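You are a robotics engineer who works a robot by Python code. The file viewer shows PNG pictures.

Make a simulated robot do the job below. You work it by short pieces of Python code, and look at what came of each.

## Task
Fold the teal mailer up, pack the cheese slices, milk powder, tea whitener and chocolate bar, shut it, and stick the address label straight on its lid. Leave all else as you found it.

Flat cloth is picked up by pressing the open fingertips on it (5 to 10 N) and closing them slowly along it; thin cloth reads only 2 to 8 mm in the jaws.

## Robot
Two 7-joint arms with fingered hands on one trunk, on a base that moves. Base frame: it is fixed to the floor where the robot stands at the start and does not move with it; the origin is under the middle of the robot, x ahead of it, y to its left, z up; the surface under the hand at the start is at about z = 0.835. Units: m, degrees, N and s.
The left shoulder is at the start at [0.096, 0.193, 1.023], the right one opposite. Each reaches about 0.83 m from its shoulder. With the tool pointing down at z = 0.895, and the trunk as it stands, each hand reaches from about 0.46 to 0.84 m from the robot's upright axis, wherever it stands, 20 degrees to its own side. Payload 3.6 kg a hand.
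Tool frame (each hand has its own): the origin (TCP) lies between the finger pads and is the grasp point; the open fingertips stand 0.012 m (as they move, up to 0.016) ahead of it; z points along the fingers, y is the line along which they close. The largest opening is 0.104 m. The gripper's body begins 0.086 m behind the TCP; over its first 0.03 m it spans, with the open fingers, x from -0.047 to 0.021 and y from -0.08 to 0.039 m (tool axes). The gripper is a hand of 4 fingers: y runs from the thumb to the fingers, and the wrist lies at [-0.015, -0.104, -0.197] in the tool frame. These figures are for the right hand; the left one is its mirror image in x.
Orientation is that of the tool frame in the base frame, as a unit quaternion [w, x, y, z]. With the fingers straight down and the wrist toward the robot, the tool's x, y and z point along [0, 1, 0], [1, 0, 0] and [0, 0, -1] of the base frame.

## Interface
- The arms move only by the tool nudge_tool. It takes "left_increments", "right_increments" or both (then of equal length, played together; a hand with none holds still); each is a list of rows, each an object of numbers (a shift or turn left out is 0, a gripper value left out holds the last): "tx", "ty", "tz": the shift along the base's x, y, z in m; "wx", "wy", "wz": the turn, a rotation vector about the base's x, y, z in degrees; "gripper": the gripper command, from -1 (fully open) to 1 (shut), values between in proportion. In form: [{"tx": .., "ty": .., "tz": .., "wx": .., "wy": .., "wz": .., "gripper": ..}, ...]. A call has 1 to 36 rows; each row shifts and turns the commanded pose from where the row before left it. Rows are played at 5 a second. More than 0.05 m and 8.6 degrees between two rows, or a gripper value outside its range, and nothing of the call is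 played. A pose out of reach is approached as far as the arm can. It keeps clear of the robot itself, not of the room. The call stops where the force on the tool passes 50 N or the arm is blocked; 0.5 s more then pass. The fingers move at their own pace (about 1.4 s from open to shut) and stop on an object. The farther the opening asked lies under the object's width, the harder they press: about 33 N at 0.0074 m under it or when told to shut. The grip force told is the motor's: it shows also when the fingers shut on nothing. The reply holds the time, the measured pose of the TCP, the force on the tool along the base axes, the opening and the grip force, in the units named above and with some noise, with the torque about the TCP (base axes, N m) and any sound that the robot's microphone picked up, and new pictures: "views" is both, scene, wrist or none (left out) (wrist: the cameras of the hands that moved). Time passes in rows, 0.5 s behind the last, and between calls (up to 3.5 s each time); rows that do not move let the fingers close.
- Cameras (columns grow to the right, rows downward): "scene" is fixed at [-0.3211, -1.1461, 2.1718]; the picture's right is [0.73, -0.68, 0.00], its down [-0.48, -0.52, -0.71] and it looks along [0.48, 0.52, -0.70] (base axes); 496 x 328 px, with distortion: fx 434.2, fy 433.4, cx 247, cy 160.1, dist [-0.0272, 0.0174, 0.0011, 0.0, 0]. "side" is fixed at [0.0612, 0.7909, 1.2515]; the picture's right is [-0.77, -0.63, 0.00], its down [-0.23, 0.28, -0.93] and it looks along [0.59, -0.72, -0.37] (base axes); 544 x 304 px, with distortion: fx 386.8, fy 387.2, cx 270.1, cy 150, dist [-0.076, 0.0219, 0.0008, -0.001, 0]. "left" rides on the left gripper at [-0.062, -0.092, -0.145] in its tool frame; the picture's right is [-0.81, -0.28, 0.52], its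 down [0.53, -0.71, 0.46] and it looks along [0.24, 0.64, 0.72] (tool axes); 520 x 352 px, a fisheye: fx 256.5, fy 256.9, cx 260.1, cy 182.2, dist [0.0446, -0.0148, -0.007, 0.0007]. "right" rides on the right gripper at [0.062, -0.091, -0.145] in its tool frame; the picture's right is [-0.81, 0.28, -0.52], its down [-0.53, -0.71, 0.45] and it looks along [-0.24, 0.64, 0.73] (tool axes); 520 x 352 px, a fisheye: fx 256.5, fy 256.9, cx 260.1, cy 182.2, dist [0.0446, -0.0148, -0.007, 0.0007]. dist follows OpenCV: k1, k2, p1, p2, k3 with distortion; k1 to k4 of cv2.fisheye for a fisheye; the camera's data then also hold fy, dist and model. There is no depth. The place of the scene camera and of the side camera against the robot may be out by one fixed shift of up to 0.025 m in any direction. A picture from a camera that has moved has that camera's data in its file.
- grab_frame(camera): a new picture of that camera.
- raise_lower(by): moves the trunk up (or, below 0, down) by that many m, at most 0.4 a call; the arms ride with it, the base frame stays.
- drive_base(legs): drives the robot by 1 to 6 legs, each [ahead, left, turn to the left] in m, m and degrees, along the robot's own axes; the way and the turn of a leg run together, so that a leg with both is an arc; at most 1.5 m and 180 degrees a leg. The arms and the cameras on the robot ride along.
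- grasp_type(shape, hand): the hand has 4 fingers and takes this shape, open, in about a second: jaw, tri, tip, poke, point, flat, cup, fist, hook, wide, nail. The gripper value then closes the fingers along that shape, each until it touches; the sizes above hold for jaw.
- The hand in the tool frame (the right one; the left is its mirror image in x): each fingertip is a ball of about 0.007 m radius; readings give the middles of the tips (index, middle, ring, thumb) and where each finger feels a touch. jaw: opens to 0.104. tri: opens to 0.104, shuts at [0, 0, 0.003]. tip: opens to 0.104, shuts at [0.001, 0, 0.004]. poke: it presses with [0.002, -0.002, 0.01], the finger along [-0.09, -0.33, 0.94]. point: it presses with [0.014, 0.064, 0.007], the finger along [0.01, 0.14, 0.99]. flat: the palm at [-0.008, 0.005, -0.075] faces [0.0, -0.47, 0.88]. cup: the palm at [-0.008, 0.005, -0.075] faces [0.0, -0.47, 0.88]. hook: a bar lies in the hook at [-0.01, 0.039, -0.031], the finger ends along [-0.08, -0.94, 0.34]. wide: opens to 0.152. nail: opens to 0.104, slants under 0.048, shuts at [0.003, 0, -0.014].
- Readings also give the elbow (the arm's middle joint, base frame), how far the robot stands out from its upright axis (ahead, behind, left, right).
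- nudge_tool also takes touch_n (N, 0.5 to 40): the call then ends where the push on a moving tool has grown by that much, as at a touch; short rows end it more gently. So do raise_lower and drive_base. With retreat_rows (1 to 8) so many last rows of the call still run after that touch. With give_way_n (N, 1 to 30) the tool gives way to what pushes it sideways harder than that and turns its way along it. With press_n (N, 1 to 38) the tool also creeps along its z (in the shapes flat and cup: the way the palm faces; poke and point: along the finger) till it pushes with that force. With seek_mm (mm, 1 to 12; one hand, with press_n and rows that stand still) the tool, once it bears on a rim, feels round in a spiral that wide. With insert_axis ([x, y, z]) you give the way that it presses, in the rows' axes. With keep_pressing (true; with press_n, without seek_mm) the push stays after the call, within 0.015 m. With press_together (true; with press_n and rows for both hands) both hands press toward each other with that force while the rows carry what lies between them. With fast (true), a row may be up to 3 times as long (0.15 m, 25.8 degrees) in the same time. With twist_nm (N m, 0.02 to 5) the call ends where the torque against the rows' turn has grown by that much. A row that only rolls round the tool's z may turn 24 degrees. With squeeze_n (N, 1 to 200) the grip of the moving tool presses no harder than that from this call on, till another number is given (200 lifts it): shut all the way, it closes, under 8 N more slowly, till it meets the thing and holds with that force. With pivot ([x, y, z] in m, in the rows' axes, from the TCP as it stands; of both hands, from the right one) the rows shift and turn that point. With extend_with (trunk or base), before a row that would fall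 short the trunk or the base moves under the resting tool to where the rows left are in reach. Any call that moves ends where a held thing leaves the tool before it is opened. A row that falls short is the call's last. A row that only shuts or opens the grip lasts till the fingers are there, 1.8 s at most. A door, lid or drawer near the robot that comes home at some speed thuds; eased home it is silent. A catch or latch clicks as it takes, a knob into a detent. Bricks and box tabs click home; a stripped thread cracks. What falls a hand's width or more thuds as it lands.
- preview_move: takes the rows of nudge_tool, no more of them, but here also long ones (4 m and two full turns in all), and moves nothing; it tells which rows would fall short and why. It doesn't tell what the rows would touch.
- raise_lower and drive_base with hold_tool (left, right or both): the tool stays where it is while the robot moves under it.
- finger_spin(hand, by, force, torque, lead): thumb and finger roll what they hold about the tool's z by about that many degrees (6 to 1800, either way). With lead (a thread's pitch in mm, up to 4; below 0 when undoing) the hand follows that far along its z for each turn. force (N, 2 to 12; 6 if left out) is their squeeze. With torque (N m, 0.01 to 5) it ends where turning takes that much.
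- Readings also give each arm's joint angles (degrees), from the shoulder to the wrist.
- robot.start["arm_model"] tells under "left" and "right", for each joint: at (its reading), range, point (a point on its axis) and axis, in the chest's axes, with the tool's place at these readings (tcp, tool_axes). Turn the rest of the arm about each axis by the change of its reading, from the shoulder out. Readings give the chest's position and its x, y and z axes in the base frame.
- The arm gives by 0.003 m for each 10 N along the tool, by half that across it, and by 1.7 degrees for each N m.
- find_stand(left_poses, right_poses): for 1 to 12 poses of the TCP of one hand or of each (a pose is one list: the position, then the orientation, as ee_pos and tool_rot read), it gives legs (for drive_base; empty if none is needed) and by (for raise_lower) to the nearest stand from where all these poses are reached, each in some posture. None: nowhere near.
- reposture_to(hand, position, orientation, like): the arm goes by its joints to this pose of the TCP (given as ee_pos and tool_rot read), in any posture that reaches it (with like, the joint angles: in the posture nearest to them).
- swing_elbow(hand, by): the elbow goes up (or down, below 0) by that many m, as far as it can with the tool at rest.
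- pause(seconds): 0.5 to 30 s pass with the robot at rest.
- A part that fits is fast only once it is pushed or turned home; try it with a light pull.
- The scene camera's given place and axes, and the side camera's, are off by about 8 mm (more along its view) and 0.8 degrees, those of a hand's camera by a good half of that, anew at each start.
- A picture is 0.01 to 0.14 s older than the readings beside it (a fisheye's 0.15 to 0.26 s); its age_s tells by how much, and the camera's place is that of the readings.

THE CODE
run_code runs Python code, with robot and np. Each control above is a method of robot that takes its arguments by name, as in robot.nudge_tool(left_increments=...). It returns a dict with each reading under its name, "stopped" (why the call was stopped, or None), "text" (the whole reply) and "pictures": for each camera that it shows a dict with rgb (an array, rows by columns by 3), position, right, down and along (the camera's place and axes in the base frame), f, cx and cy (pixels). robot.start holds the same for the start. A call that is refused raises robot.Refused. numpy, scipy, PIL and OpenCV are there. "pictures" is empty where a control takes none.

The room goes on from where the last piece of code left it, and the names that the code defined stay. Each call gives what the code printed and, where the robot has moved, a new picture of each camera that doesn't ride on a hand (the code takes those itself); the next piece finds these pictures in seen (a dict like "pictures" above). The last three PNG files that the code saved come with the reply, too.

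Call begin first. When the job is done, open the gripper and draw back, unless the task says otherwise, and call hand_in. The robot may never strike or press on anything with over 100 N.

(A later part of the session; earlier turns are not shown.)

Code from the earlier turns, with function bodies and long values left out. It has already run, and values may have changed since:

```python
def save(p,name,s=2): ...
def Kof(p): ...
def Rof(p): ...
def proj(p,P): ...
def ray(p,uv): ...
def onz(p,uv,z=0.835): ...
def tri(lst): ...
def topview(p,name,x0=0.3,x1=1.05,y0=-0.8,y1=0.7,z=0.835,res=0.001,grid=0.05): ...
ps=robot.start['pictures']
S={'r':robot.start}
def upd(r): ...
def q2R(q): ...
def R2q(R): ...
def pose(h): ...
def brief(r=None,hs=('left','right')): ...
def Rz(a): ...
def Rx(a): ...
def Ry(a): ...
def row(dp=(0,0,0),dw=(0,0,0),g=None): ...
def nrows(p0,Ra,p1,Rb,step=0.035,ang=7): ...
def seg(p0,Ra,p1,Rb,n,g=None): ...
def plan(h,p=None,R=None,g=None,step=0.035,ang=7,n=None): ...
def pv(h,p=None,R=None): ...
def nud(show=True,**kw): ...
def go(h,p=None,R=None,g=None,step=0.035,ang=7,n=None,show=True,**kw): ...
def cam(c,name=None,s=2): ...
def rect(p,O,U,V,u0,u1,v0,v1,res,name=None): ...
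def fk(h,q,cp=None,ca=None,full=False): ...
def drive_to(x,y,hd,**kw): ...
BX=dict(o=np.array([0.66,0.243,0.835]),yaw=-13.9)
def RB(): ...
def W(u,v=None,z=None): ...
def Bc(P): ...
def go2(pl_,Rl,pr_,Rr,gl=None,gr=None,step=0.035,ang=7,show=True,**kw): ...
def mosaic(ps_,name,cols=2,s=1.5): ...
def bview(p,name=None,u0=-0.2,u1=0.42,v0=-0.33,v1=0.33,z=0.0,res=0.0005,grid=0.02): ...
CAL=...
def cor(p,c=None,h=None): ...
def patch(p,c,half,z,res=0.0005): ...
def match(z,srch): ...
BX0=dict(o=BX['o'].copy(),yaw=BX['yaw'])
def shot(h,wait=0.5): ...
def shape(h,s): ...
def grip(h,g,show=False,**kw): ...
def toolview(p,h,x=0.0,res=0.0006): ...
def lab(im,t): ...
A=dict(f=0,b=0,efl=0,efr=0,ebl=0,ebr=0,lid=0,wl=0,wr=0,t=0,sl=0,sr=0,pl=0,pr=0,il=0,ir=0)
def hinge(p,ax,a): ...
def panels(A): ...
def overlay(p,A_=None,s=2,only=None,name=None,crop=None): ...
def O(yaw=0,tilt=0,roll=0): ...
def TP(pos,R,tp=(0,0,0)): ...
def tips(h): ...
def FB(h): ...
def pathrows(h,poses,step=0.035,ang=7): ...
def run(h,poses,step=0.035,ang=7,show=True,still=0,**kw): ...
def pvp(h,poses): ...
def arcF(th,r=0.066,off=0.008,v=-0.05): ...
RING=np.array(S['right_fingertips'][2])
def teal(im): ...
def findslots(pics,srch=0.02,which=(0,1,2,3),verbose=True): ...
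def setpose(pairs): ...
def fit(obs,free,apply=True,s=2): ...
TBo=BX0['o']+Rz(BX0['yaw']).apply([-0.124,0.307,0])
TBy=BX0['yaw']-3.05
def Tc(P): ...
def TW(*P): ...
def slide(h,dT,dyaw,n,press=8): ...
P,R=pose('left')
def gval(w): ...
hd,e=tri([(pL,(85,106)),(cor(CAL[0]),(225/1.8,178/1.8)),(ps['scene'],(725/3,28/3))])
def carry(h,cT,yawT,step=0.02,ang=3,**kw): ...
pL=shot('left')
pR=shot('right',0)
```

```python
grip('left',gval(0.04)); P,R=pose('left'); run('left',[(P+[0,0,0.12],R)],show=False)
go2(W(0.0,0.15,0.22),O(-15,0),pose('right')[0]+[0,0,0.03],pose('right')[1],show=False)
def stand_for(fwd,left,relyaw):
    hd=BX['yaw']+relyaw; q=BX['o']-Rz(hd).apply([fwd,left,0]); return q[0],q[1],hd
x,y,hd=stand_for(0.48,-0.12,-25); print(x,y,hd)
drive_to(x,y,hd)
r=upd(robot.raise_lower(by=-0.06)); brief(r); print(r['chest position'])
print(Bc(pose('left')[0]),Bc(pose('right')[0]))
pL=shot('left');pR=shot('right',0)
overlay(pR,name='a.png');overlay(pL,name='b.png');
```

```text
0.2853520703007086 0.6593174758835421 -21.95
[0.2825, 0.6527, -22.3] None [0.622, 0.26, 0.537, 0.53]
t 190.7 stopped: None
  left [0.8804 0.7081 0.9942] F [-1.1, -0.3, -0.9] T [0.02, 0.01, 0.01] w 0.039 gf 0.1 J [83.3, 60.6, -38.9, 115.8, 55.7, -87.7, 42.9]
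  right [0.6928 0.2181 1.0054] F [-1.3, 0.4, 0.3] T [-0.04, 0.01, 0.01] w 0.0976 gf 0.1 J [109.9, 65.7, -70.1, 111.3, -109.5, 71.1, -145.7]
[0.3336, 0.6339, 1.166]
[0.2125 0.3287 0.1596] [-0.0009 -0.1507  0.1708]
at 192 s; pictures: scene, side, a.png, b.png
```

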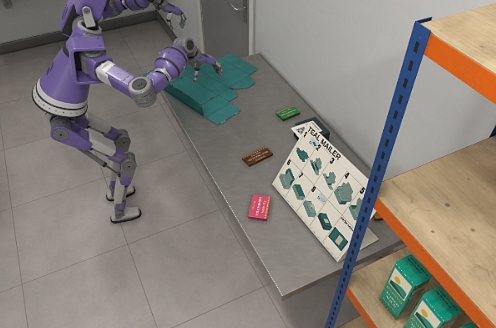

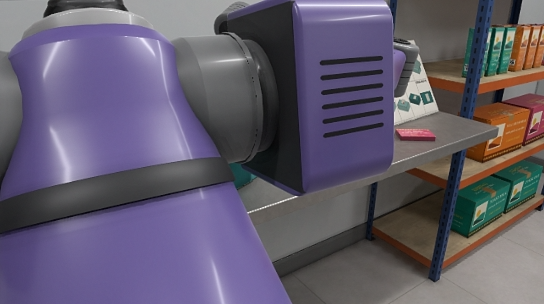

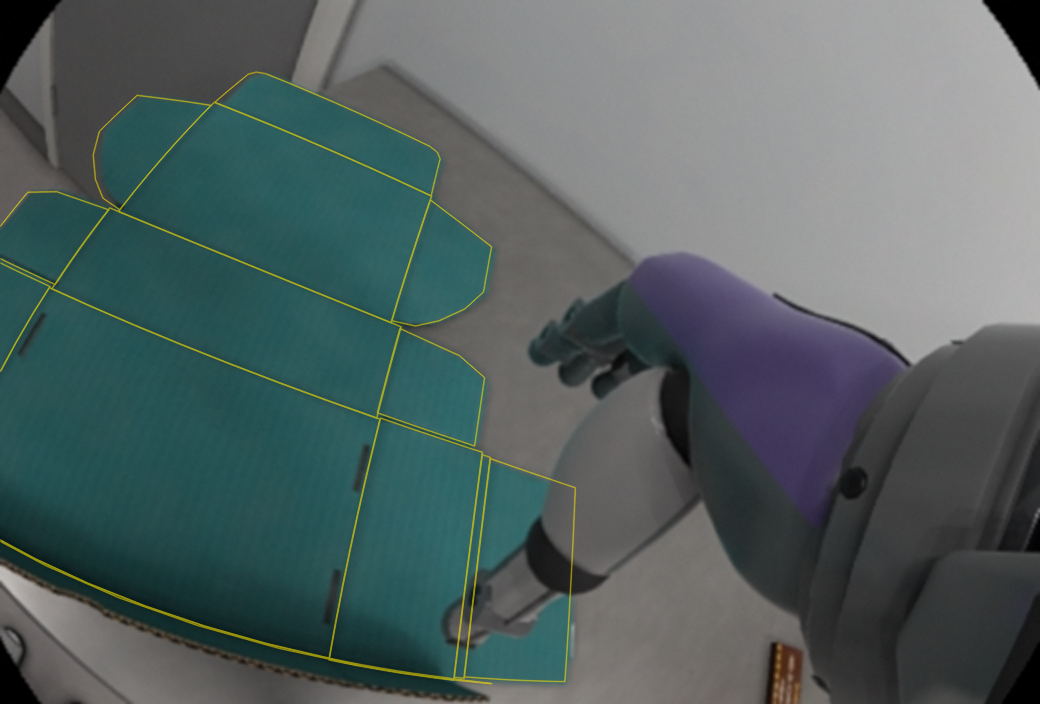

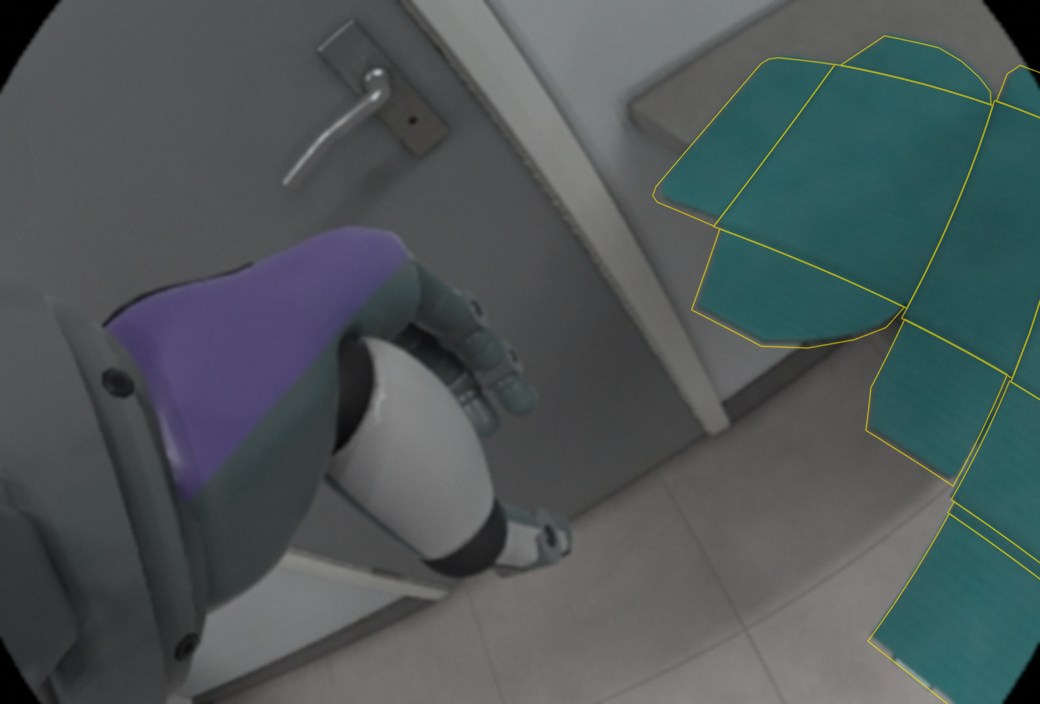

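```python
setpose(findslots([pR],srch=0.008))
fit([(pR,'f',1,2,(130,630)),(pR,'f',1,2,(330,678))],['f'])
go('left',W(0.10,0.28,0.2),O(-35,0),show=False)
x,y,hd=stand_for(0.50,-0.155,-48); print(x,y,hd)
drive_to(x,y,hd); print(Bc(pose('left')[0]),Bc(pose('right')[0]),Tc(pose('left')[0]))
go2(W(0.25,0.33,0.17),O(-80,0),W(0.0,-0.02,0.16),O(35,0))
pL=shot('left');pR=shot('right',0)
overlay(pR,name='a.png');overlay(pL,name='b.png');
```

```text
slot right 0 0.93 [ 0.0015 -0.002 ]
  slot right 2 0.96 [-0.0005 -0.0025]
  slot right 3 0.97 [-0.001  -0.0015]
shift [ 0.0004 -0.0019] turn -0.52 res 0.0003 {'o': array([0.6862, 0.3667, 0.8346]), 'yaw': np.float64(2.5258506411946158)}
{'f': np.float64(83.7)} res [ 2.3 -2.4]
0.4460622993903303 0.8319032789941181 -45.474149358805384
[0.4513, 0.8373, -45.7] None [0.623, 0.261, 0.514, 0.535]
[0.2243 0.2582 0.1978] [-0.0391 -0.0932  0.1707] [0.2514 0.1466 0.1978]
t 201.3 stopped: None
  left [0.9054 0.6601 1.0239] F [0.5, 0.5, -0.3] T [0.02, -0.04, 0.0] w 0.039 gf 0.1 J [83.0, 63.9, -32.6, 133.8, 70.1, -90.0, 39.1]
  right [0.661  0.2955 1.0012] F [0.4, -0.6, -0.6] T [0.02, 0.01, -0.01] w 0.0976 gf 0.1 J [116.0, 65.6, -77.8, 107.6, -93.0, 62.6, -172.2]
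   | right hand out of reach, approached as far as the arm can: row 4 (row 4: joint 7 at its end (1 is at the shoulder); short by 0.003 m and 3.0 degrees)
   | left joints allow a turn about the tool's z of: [210.0, -140.0]
   | right joints allow a turn about the tool's z of: [350.0, 0.0]
at 203 s; pictures: scene, side, a.png, b.png
```

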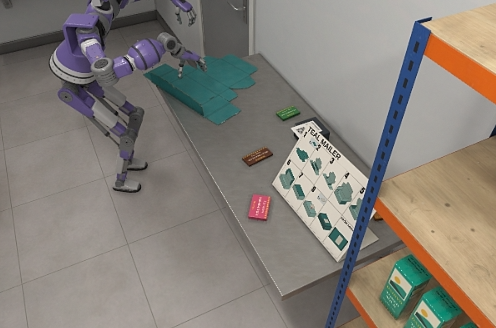

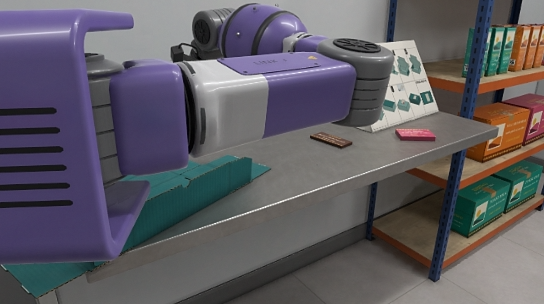

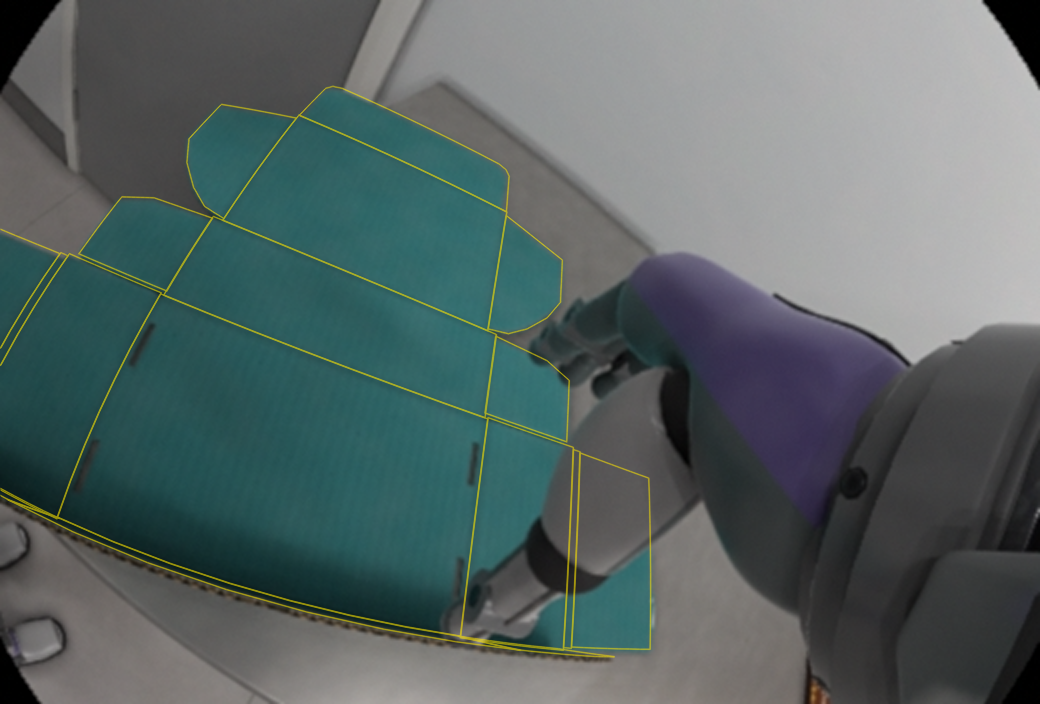

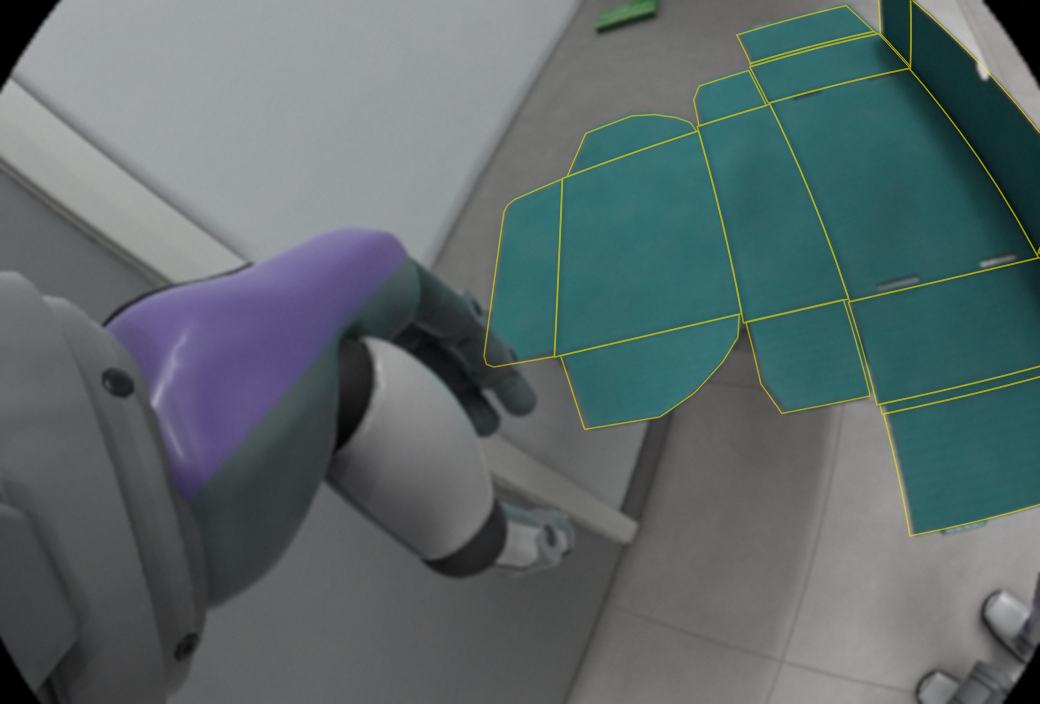

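```python
go('right',W(-0.05,-0.12,0.30),O(10,25))
P,R=pose('right'); J=S['right_joint angles']; like=list(J[:4])+[J[4]+180,-J[5],J[6]+180]
try:
    r=upd(robot.reposture_to(hand='right',position=P.tolist(),orientation=R2q(R),like=like)); brief(r)
except robot.Refused as e: print('refused',e)
```

```text
t 205.3 stopped: None
  right [0.6599 0.2946 1.0047] F [0.2, 0.7, -0.6] T [0.0, 0.02, -0.02] w 0.0976 gf 0.1 J [122.5, 66.2, -86.6, 107.8, -91.4, 58.9, -172.1]
   | right hand out of reach, approached as far as the arm can: row 1 (row 1: joint 7 at its end (1 is at the shoulder); short by 0.026 m and 6.0 degrees)
   | right joints allow a turn about the tool's z of: [350.0, 0.0]
t 210.6 stopped: None
  left [0.9052 0.6601 1.0234] F [-0.3, 0.6, 0.5] T [0.01, 0.01, 0.01] w 0.039 gf 0.1 J [82.1, 64.1, -32.9, 133.8, 69.5, -89.3, 39.1]
  right [0.6613 0.2946 1.0037] F [0.1, -0.4, -0.4] T [0.02, -0.03, 0.02] w 0.0976 gf 0.1 J [123.6, 66.4, -87.8, 108.1, 88.8, -58.6, 8.2]
at 211 s; pictures: scene, side
```

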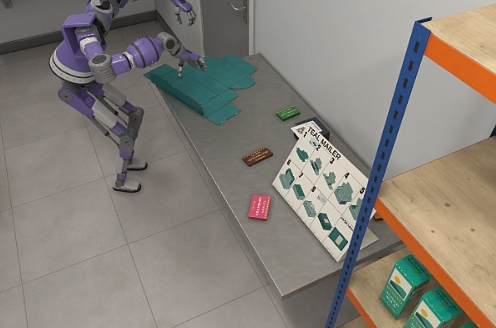

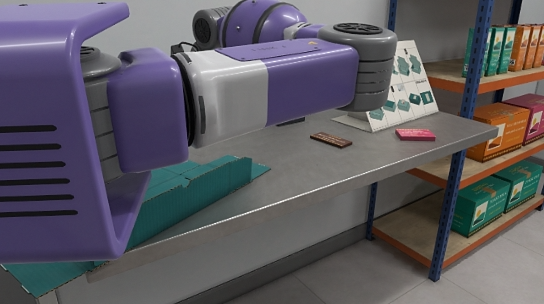

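```python
class Short(Exception): pass
def nud(show=True,allow_short=False,**kw):
    r=upd(robot.nudge_tool(**kw))
    bad='out of reach' in r['text']
    if show or bad: brief(r,[h for h in('left','right') if h+'_increments' in kw])
    if bad and not allow_short: raise Short()
    if r['stopped'] and not show: print('STOP',r['stopped'])
    return r
pR=shot('right'); setpose(findslots([pR],srch=0.008)); overlay(pR,name='a.png')
def hold(h,pos,R,force=14,z0=0.1):
    run(h,[(W(pos[0],pos[1],z0),R),(W(pos[0],pos[1],0.028),R)],show=False)
    run(h,[(W(pos[0],pos[1],0.004),R)],step=0.004,touch_n=3,show=False)
    nud(**{h+'_increments':[row()]*6},press_n=force,keep_pressing=True); print(tips(h))
grip('right',gval(0.08))
hold('right',(0.0,0.0),O(45,0))
shape('left','flat'); print(S['left_fingertips'])
IDX=np.array(S['left_fingertips'][0])
def arcB(ph,r=0.283,v=0.088): t=np.radians(ph); return np.array([0.081+r*np.cos(t),v,r*np.sin(t)])
RL=O(-90,0)
pvp('left',[(TP((0.364,0.17,0.08),RL,IDX),RL),(TP((0.364,0.16,-0.03),RL,IDX),RL),(TP((0.364,0.088,-0.03),RL,IDX),RL)]+[(TP(arcB(t),RL,IDX),RL) for t in range(0,135,10)])
```

```text
slot right 0 0.94 [-0.002 -0.001]
  slot right 1 0.96 [-0.0025 -0.001 ]
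  slot right 2 0.92 [-0.002 -0.001]
  slot right 3 0.57 [ 0.003  -0.0005]
shift [-0.0021 -0.001 ] turn 0.05 res 0.0003 {'o': array([0.6841, 0.3656, 0.8346]), 'yaw': np.float64(2.5780349126971105)}
STOP stopped in row 6 (right hand): the force on the tool changed by as much as was asked; the commanded pose now lies on the row's line, as far along as the tool got
t 221.4 stopped: None
  right [0.685  0.3668 0.8494] F [-1.8, 0.8, 16.4] T [0.01, -0.04, -0.07] w 0.0818 gf 5.6 J [100.5, 51.0, -83.6, 89.2, 112.6, -62.6, -65.6]
   | right_touch: [-, [-0.0087, 0.0454, 0.0115], -, [0.0037, -0.0542, 0.0109]]
   | right joints allow a turn about the tool's z of: [200.0, -130.0]
[[ 0.0303  0.0388  0.0114]
 [ 0.0416  0.0258  0.0115]
 [ 0.0543  0.0162  0.0146]
 [-0.0335 -0.0325  0.0099]]
[[-0.0113, 0.0934, -0.0201], [0.01, 0.0989, -0.0132], [0.0316, 0.0898, -0.0173], [-0.0439, 0.0553, -0.0465]]
left every row is in reach
at 222 s; pictures: scene, side, a.png
```

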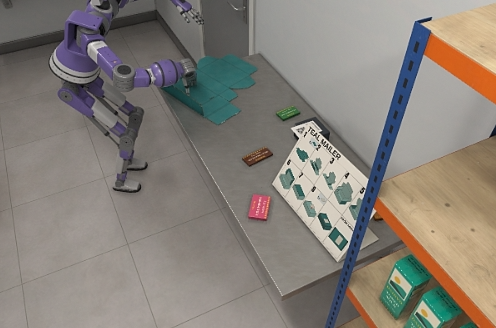

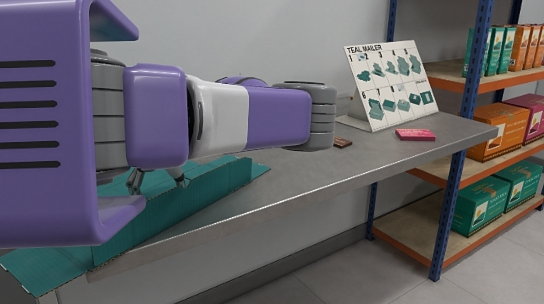

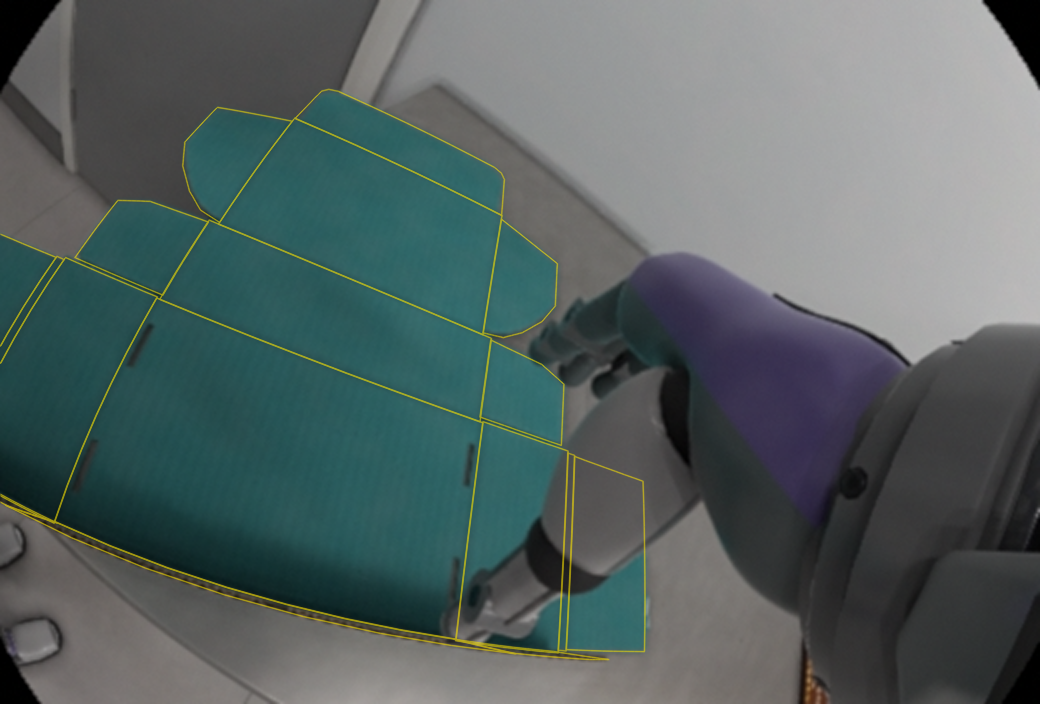

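```python
upd(robot.pause(seconds=0.5)); IDX=np.array(S['left_fingertips'][0]); print(S['left_fingertips'])
run('left',[(TP((0.364,0.18,0.08),RL,IDX),RL),(TP((0.364,0.17,-0.032),RL,IDX),RL)],show=False)
run('left',[(TP((0.364,0.092,-0.032),RL,IDX),RL)],step=0.01,touch_n=3)
overlay(shot('left'),name='a.png')
run('left',[(TP(arcB(t,v=0.092),RL,IDX),RL) for t in (-3,0,5,10,15,20)],step=0.012,touch_n=5)
overlay(shot('left'),dict(A,b=17,lid=8),name='b.png');overlay(shot('right',0),dict(A,b=17,lid=8),name='c.png');
```

```text
[[-0.0107, 0.095, -0.0236], [0.0104, 0.1057, -0.0193], [0.0334, 0.0968, -0.0244], [-0.0408, 0.0574, -0.0473]]
t 229.5 stopped: None
  left [1.0503 0.5699 0.7764] F [0.4, -0.2, 0.5] T [0.05, 0.02, 0.03] w 0.0002 gf 0.1 J [72.5, 41.2, -43.1, 71.5, 72.9, -56.9, -30.6]
   | right_touch: [[0.0105, 0.05, 0.0111], [-0.0096, 0.0454, 0.0113], -, [0.0039, -0.0506, 0.0107]]
   | left joints allow a turn about the tool's z of: [40.0, -160.0]
  tips [[0.3651, 0.0931, -0.0364], [0.3861, 0.0819, -0.039], [0.4086, 0.0899, -0.0338], [0.3359, 0.1316, -0.0108]] FB [ 0.4 -0.2  0.5]
t 235.9 stopped: None
  left [1.0318 0.5686 0.9073] F [0.5, 0.5, -1.0] T [0.07, 0.04, 0.03] w 0.0002 gf 0.1 J [81.0, 46.4, -40.2, 86.4, 73.4, -71.6, -17.4]
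   | left_touch: [[-0.0137, 0.0731, -0.0466], -, -, -]
   | right_touch: [[0.009, 0.0507, 0.0114], [-0.0096, 0.0452, 0.011], -, [0.0038, -0.0508, 0.0108]]
   | left joints allow a turn about the tool's z of: [70.0, -180.0]
  tips [[0.3448, 0.094, 0.0926], [0.3668, 0.0808, 0.0913], [0.3891, 0.0891, 0.0968], [0.3167, 0.1312, 0.1198]] FB [ 0.5  0.5 -1. ]
at 236 s; pictures: scene, side, a.png, b.png, c.png
```

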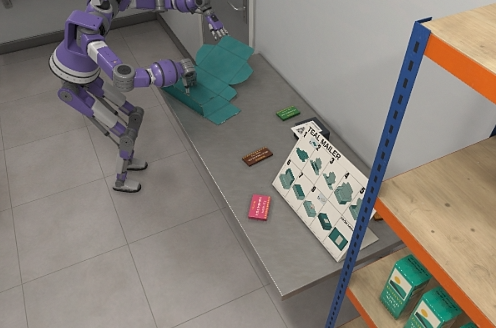

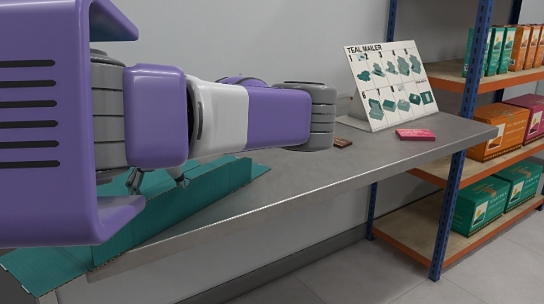

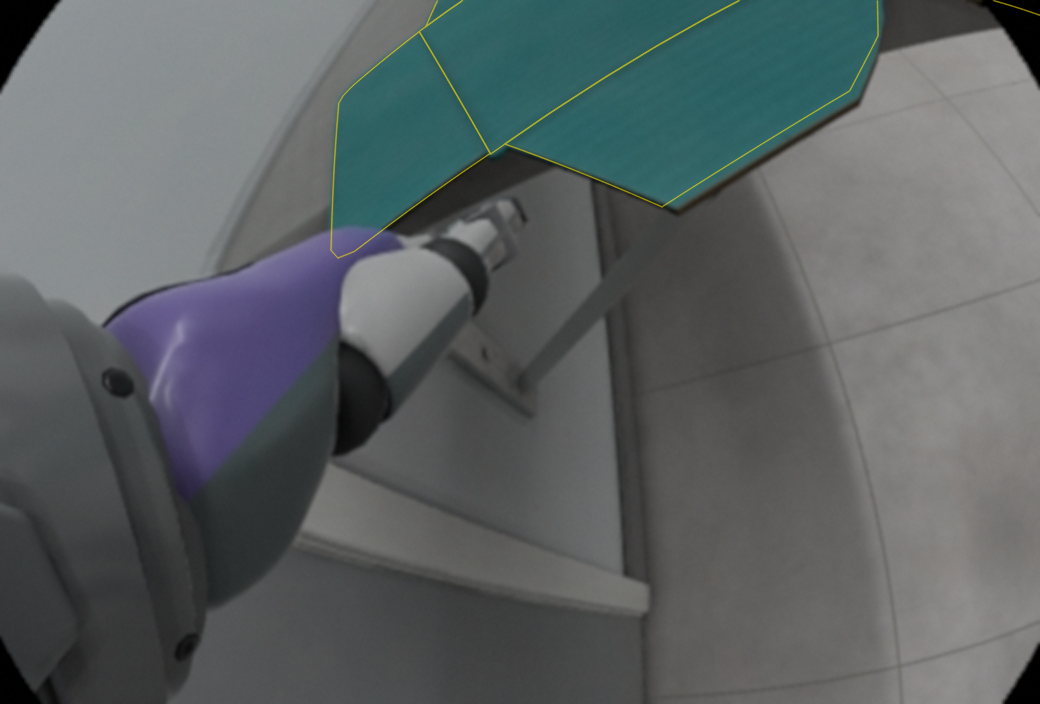

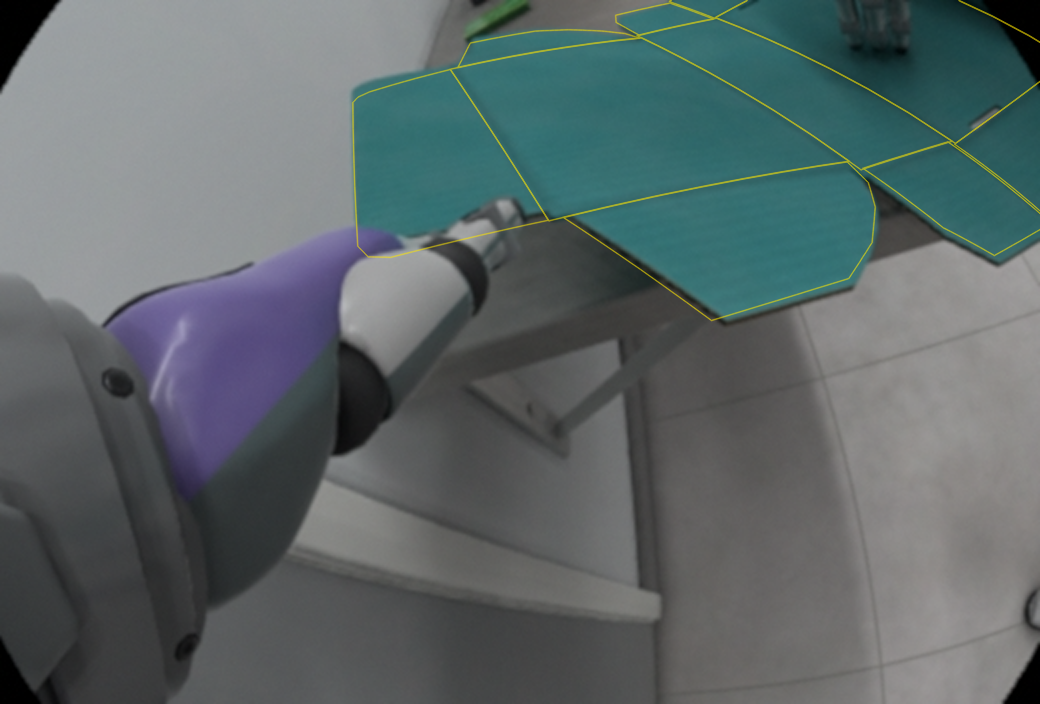

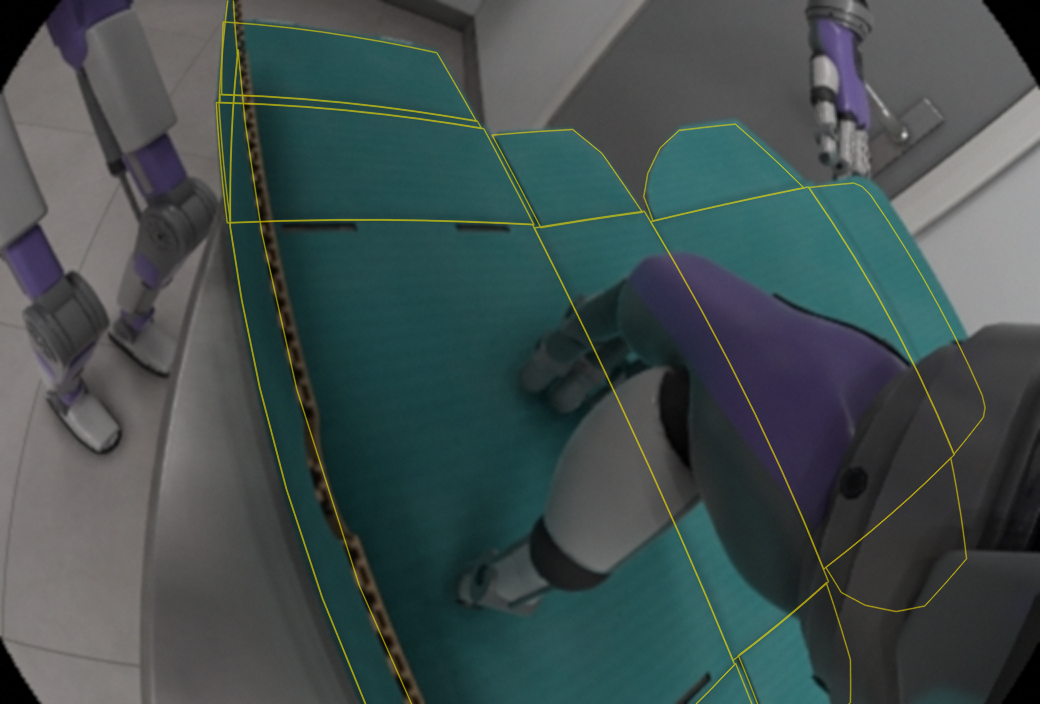

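```python
run('left',[(TP(arcB(t,v=0.089),RL,IDX),RL) for t in range(25,61,5)],step=0.025)
overlay(shot('left'),dict(A,b=52,lid=14,t=4),name='a.png')
run('left',[(TP(arcB(t,v=0.089),RL,IDX),RL) for t in range(65,91,5)],step=0.025)
pL=shot('left');pR=shot('right',0)
overlay(pL,dict(A,b=80,lid=14,t=4),name='b.png');overlay(pR,dict(A,b=80,lid=14,t=4),name='c.png');
```

```text
t 238.7 stopped: None
  left [0.9089 0.5585 1.0579] F [0.0, -0.4, 0.5] T [-0.03, 0.02, 0.07] w 0.0961 gf 0.1 J [95.5, 44.6, -39.6, 110.9, 75.1, -90.4, 12.4]
   | left_touch: [[-0.0191, 0.0756, -0.053], -, -, -]
   | right_touch: [[0.0102, 0.0494, 0.0112], [-0.0091, 0.0448, 0.0116], -, [0.0035, -0.051, 0.0114]]
   | left joints allow a turn about the tool's z of: [160.0, -180.0]
  tips [[0.2215, 0.0846, 0.2515], [0.2442, 0.0764, 0.2425], [0.2665, 0.0849, 0.2481], [0.1937, 0.1267, 0.2706]] FB [-0.  -0.4  0.5]
t 241.1 stopped: None
  left [0.7667 0.5552 1.0933] F [0.3, 1.0, 0.3] T [0.01, 0.0, 0.09] w 0.0 gf 0.0 J [106.5, 32.8, -46.0, 126.9, 75.4, -100.0, 41.2]
   | left_touch: [[-0.0173, 0.0938, -0.0199], -, -, -]
   | right_touch: [[0.0097, 0.05, 0.0114], [-0.0089, 0.0451, 0.011], -, [0.0044, -0.051, 0.0111]]
   | left joints allow a turn about the tool's z of: [200.0, -160.0]
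  tips [[0.0804, 0.0915, 0.2797], [0.1017, 0.0795, 0.2779], [0.124, 0.0879, 0.2836], [0.0513, 0.1299, 0.3059]] FB [0.3 1.  0.3]
at 242 s; pictures: scene, side, a.png, b.png, c.png
```

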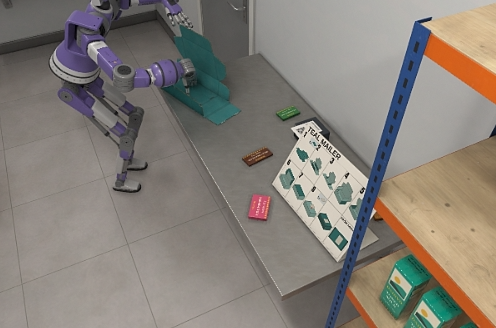

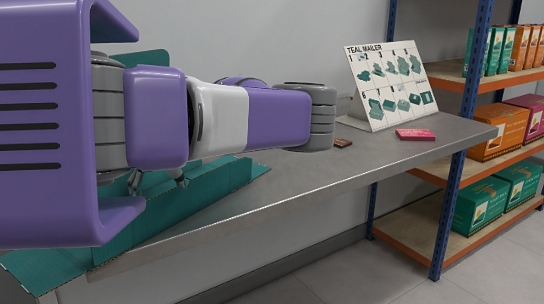

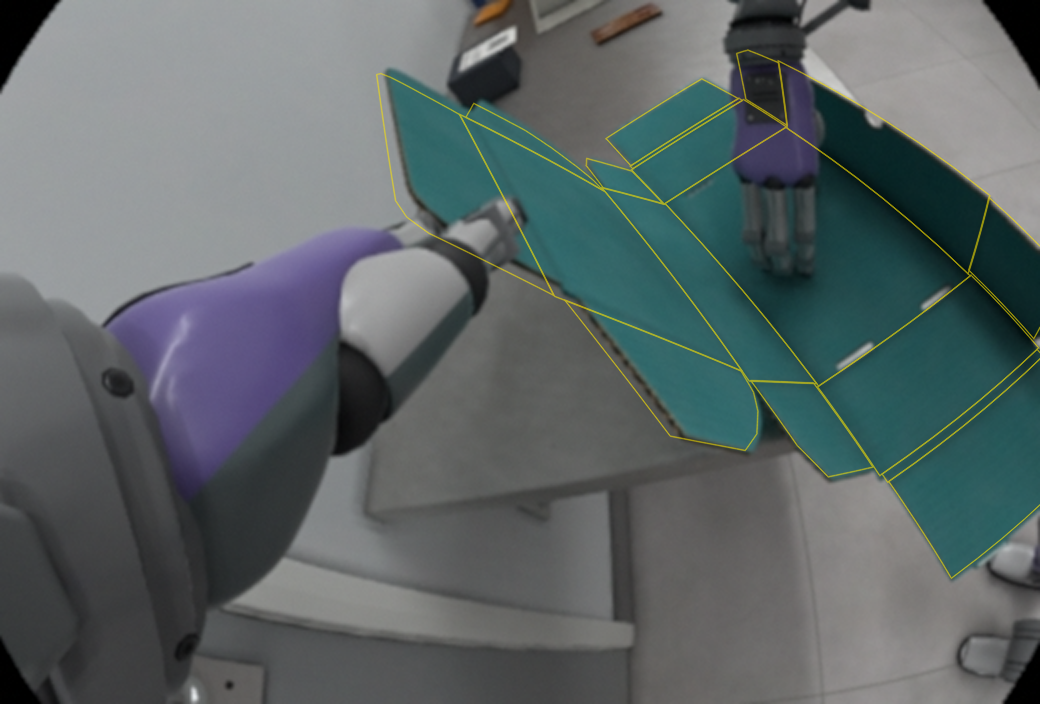

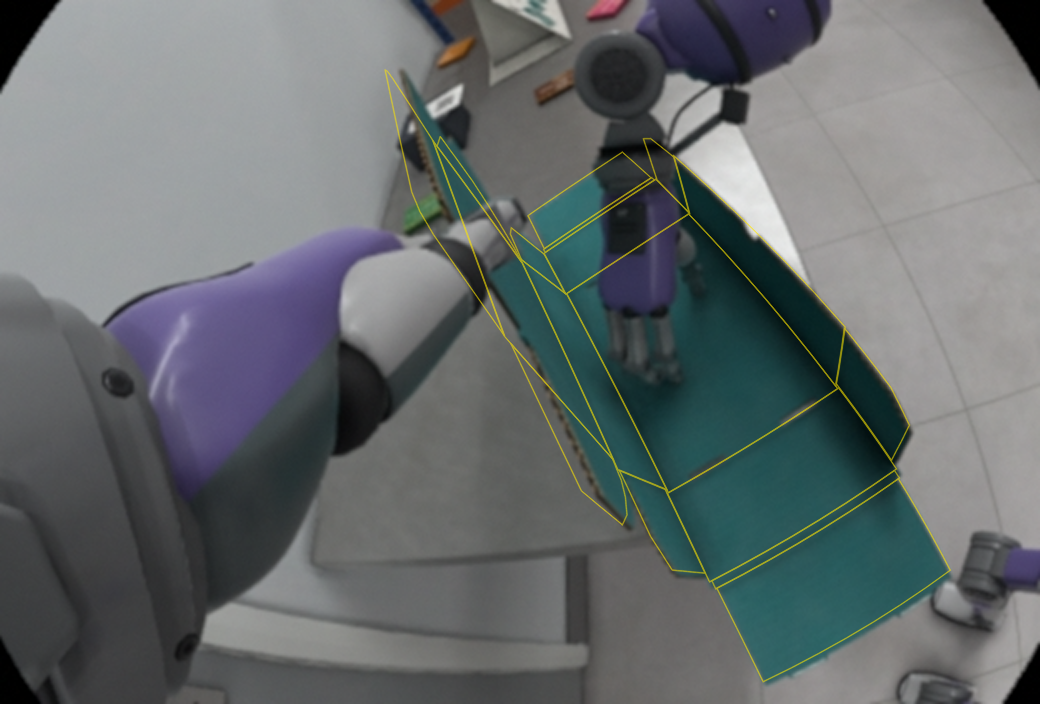

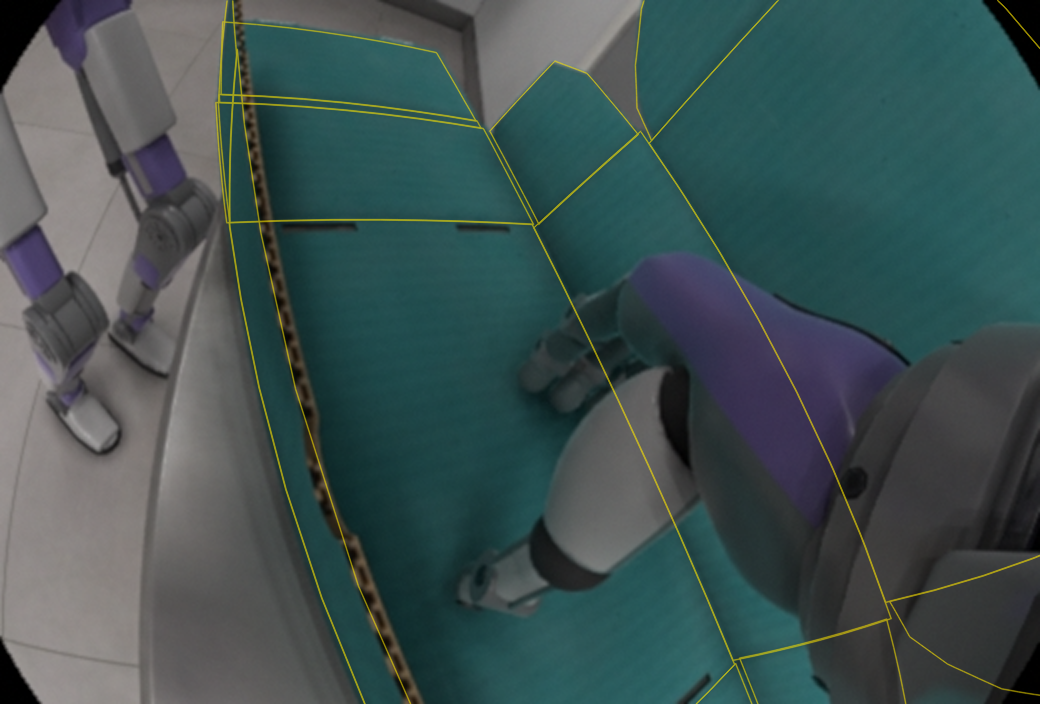

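```python
run('left',[(TP(arcB(t,v=0.089),RL,IDX),RL) for t in range(85,35,-5)],step=0.025)
run('left',[(TP(arcB(40,v=0.18),RL,IDX),RL),(TP((0.17,0.2,0.25),RL,IDX),RL)],show=False)
P,R=pose('right'); run('right',[(P+[0,0,0.12],R),(W(-0.05,-0.12,0.17),O(10,0))],show=False)
pL=shot('left');pR=shot('right',0)
overlay(pL,dict(A,b=52,lid=0,t=0),name='a.png');overlay(pR,dict(A,b=52,lid=0,t=0),name='b.png');
```

```text
t 244.3 stopped: None
  left [0.9822 0.5635 0.9927] F [1.2, -0.9, 0.4] T [0.01, 0.03, 0.02] w 0.0962 gf 0.0 J [89.7, 48.5, -42.1, 98.6, 75.2, -79.8, -3.4]
   | right_touch: [[0.0099, 0.0498, 0.011], [-0.0088, 0.045, 0.0108], -, [0.0036, -0.0519, 0.0111]]
   | left joints allow a turn about the tool's z of: [100.0, -190.0]
  tips [[0.2944, 0.0883, 0.1821], [0.3171, 0.078, 0.1767], [0.3394, 0.0863, 0.1825], [0.2668, 0.1283, 0.2049]] FB [ 1.2 -1.   0.4]
at 250 s; pictures: scene, side, a.png, b.png
```

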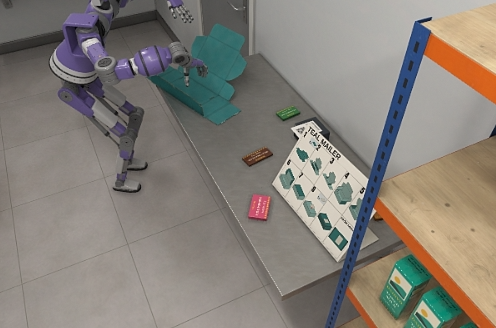

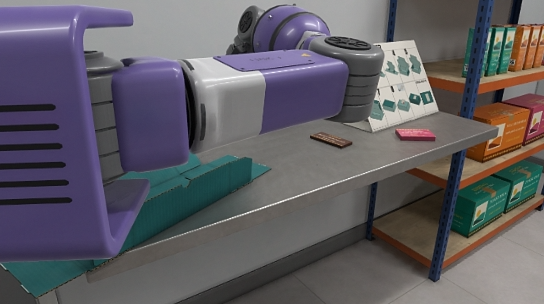

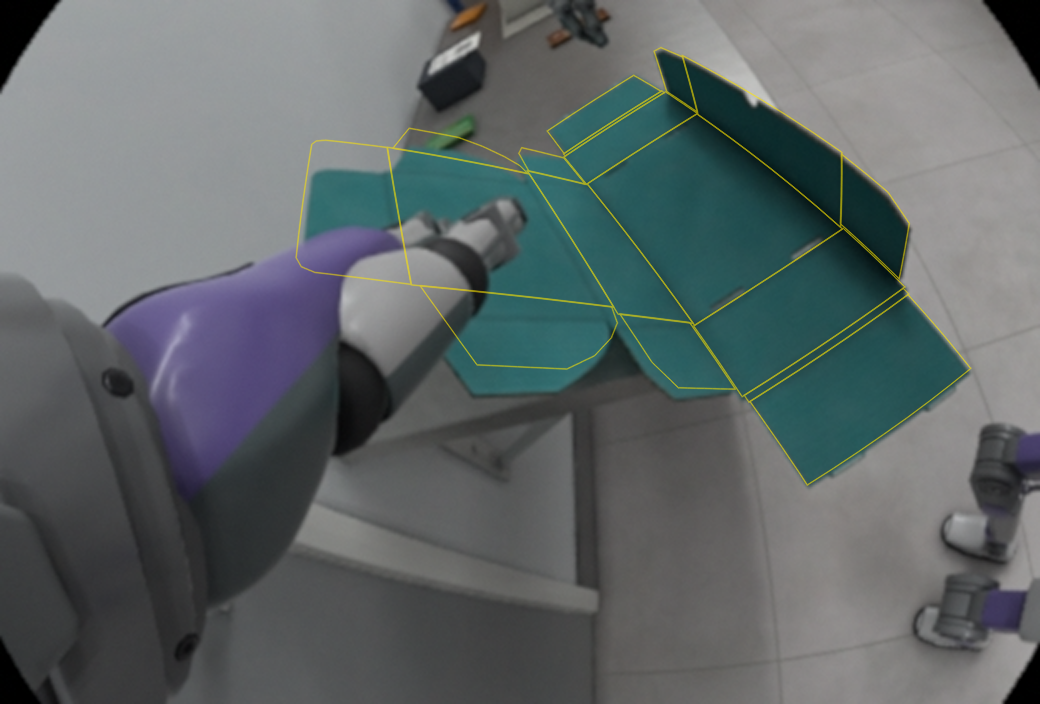

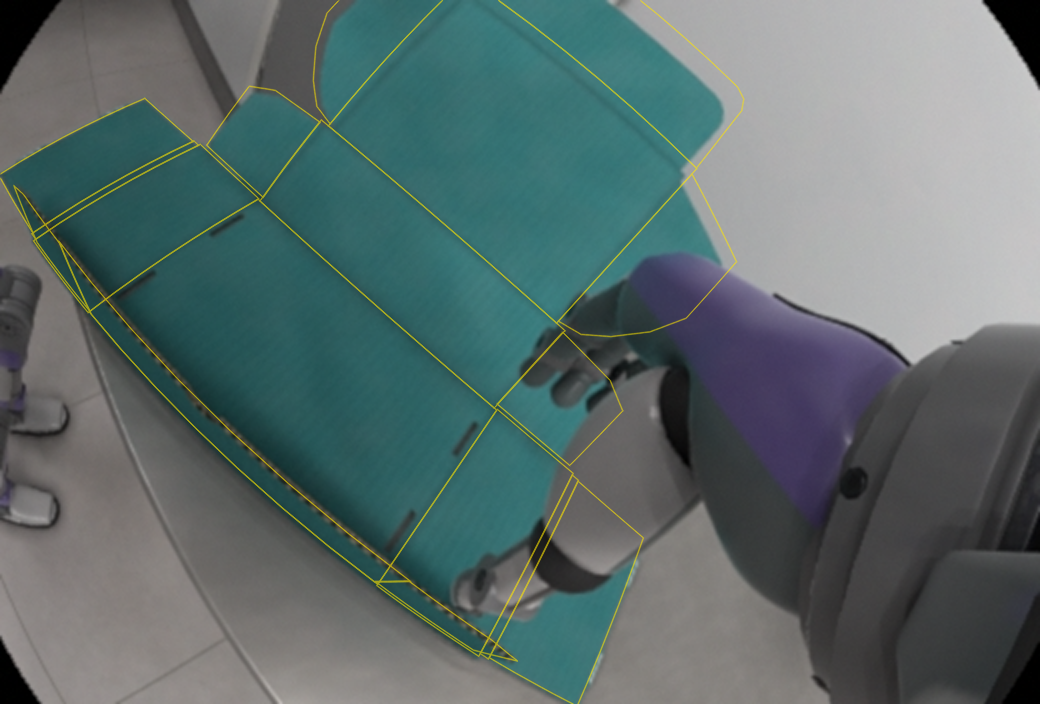

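```python
def drive_via(pts,hd,**kw):
    """straight moves through world points with the heading kept, then a turn"""
    x0,y0,h0=S['robot x, y, heading']; c,s=np.cos(np.radians(h0)),np.sin(np.radians(h0)); legs=[]
    for x,y in pts:
        dx,dy=x-x0,y-y0; legs.append([float(c*dx+s*dy),float(-s*dx+c*dy),0]); x0,y0=x,y
    if abs(hd-h0)>0.7: legs.append([0,0,float(hd-h0)])
    r=upd(robot.drive_base(legs=legs,**kw)); print(r['robot x, y, heading'],r['stopped'],'box coords',Bc([*r['robot x, y, heading'][:2],0.835])); return r
A.update(b=47,lid=-2,t=0)
x,y,hd=stand_for(0.475,-0.11,-27)
drive_via([W(-0.33,0.45,0)[:2],(x,y)],hd)
print(tips('left'),tips('right'))
go('right',W(-0.005,-0.25,0.14),O(40,0))
pL=shot('left');pR=shot('right',0); setpose(findslots([pR,pL],srch=0.008))
overlay(pL,name='a.png');overlay(pR,name='b.png');
```

```text
[0.2937, 0.6602, -24.1] None box coords [-0.3767  0.3118  0.0004]
[[0.0864 0.1924 0.2513]
 [0.1113 0.1912 0.2458]
 [0.1289 0.2073 0.2513]
 [0.046  0.2194 0.2741]] [[ 0.0338 -0.1547  0.1589]
 [ 0.0427 -0.1684  0.1588]
 [ 0.0527 -0.1813  0.1615]
 [-0.0429 -0.2102  0.1589]]
t 254.9 stopped: None
  right [0.6907 0.1165 0.9755] F [1.0, -0.5, 0.1] T [0.02, -0.01, 0.01] w 0.0808 gf 0.0 J [112.8, 56.9, -75.7, 63.7, 115.3, -78.3, -62.3]
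   | right joints allow a turn about the tool's z of: [210.0, -40.0]
  slot right 0 0.56 [ 0.0005 -0.004 ]
  slot right 1 0.71 [-0.0005 -0.0025]
  slot right 2 0.94 [ 0.0005 -0.0005]
  slot right 3 0.96 [0. 0.]
  slot left 0 0.9 [0.001  0.0035]
  slot left 1 0.91 [-0.0005  0.004 ]
  slot left 2 0.56 [0.002 0.006]
  slot left 3 0.7 [-0.002  0.006]
shift [-0.0003  0.0017] turn -0.13 res 0.0043 {'o': array([0.6838, 0.3673, 0.8346]), 'yaw': np.float64(2.447602780819995)}
at 255 s; pictures: scene, side, a.png, b.png
```

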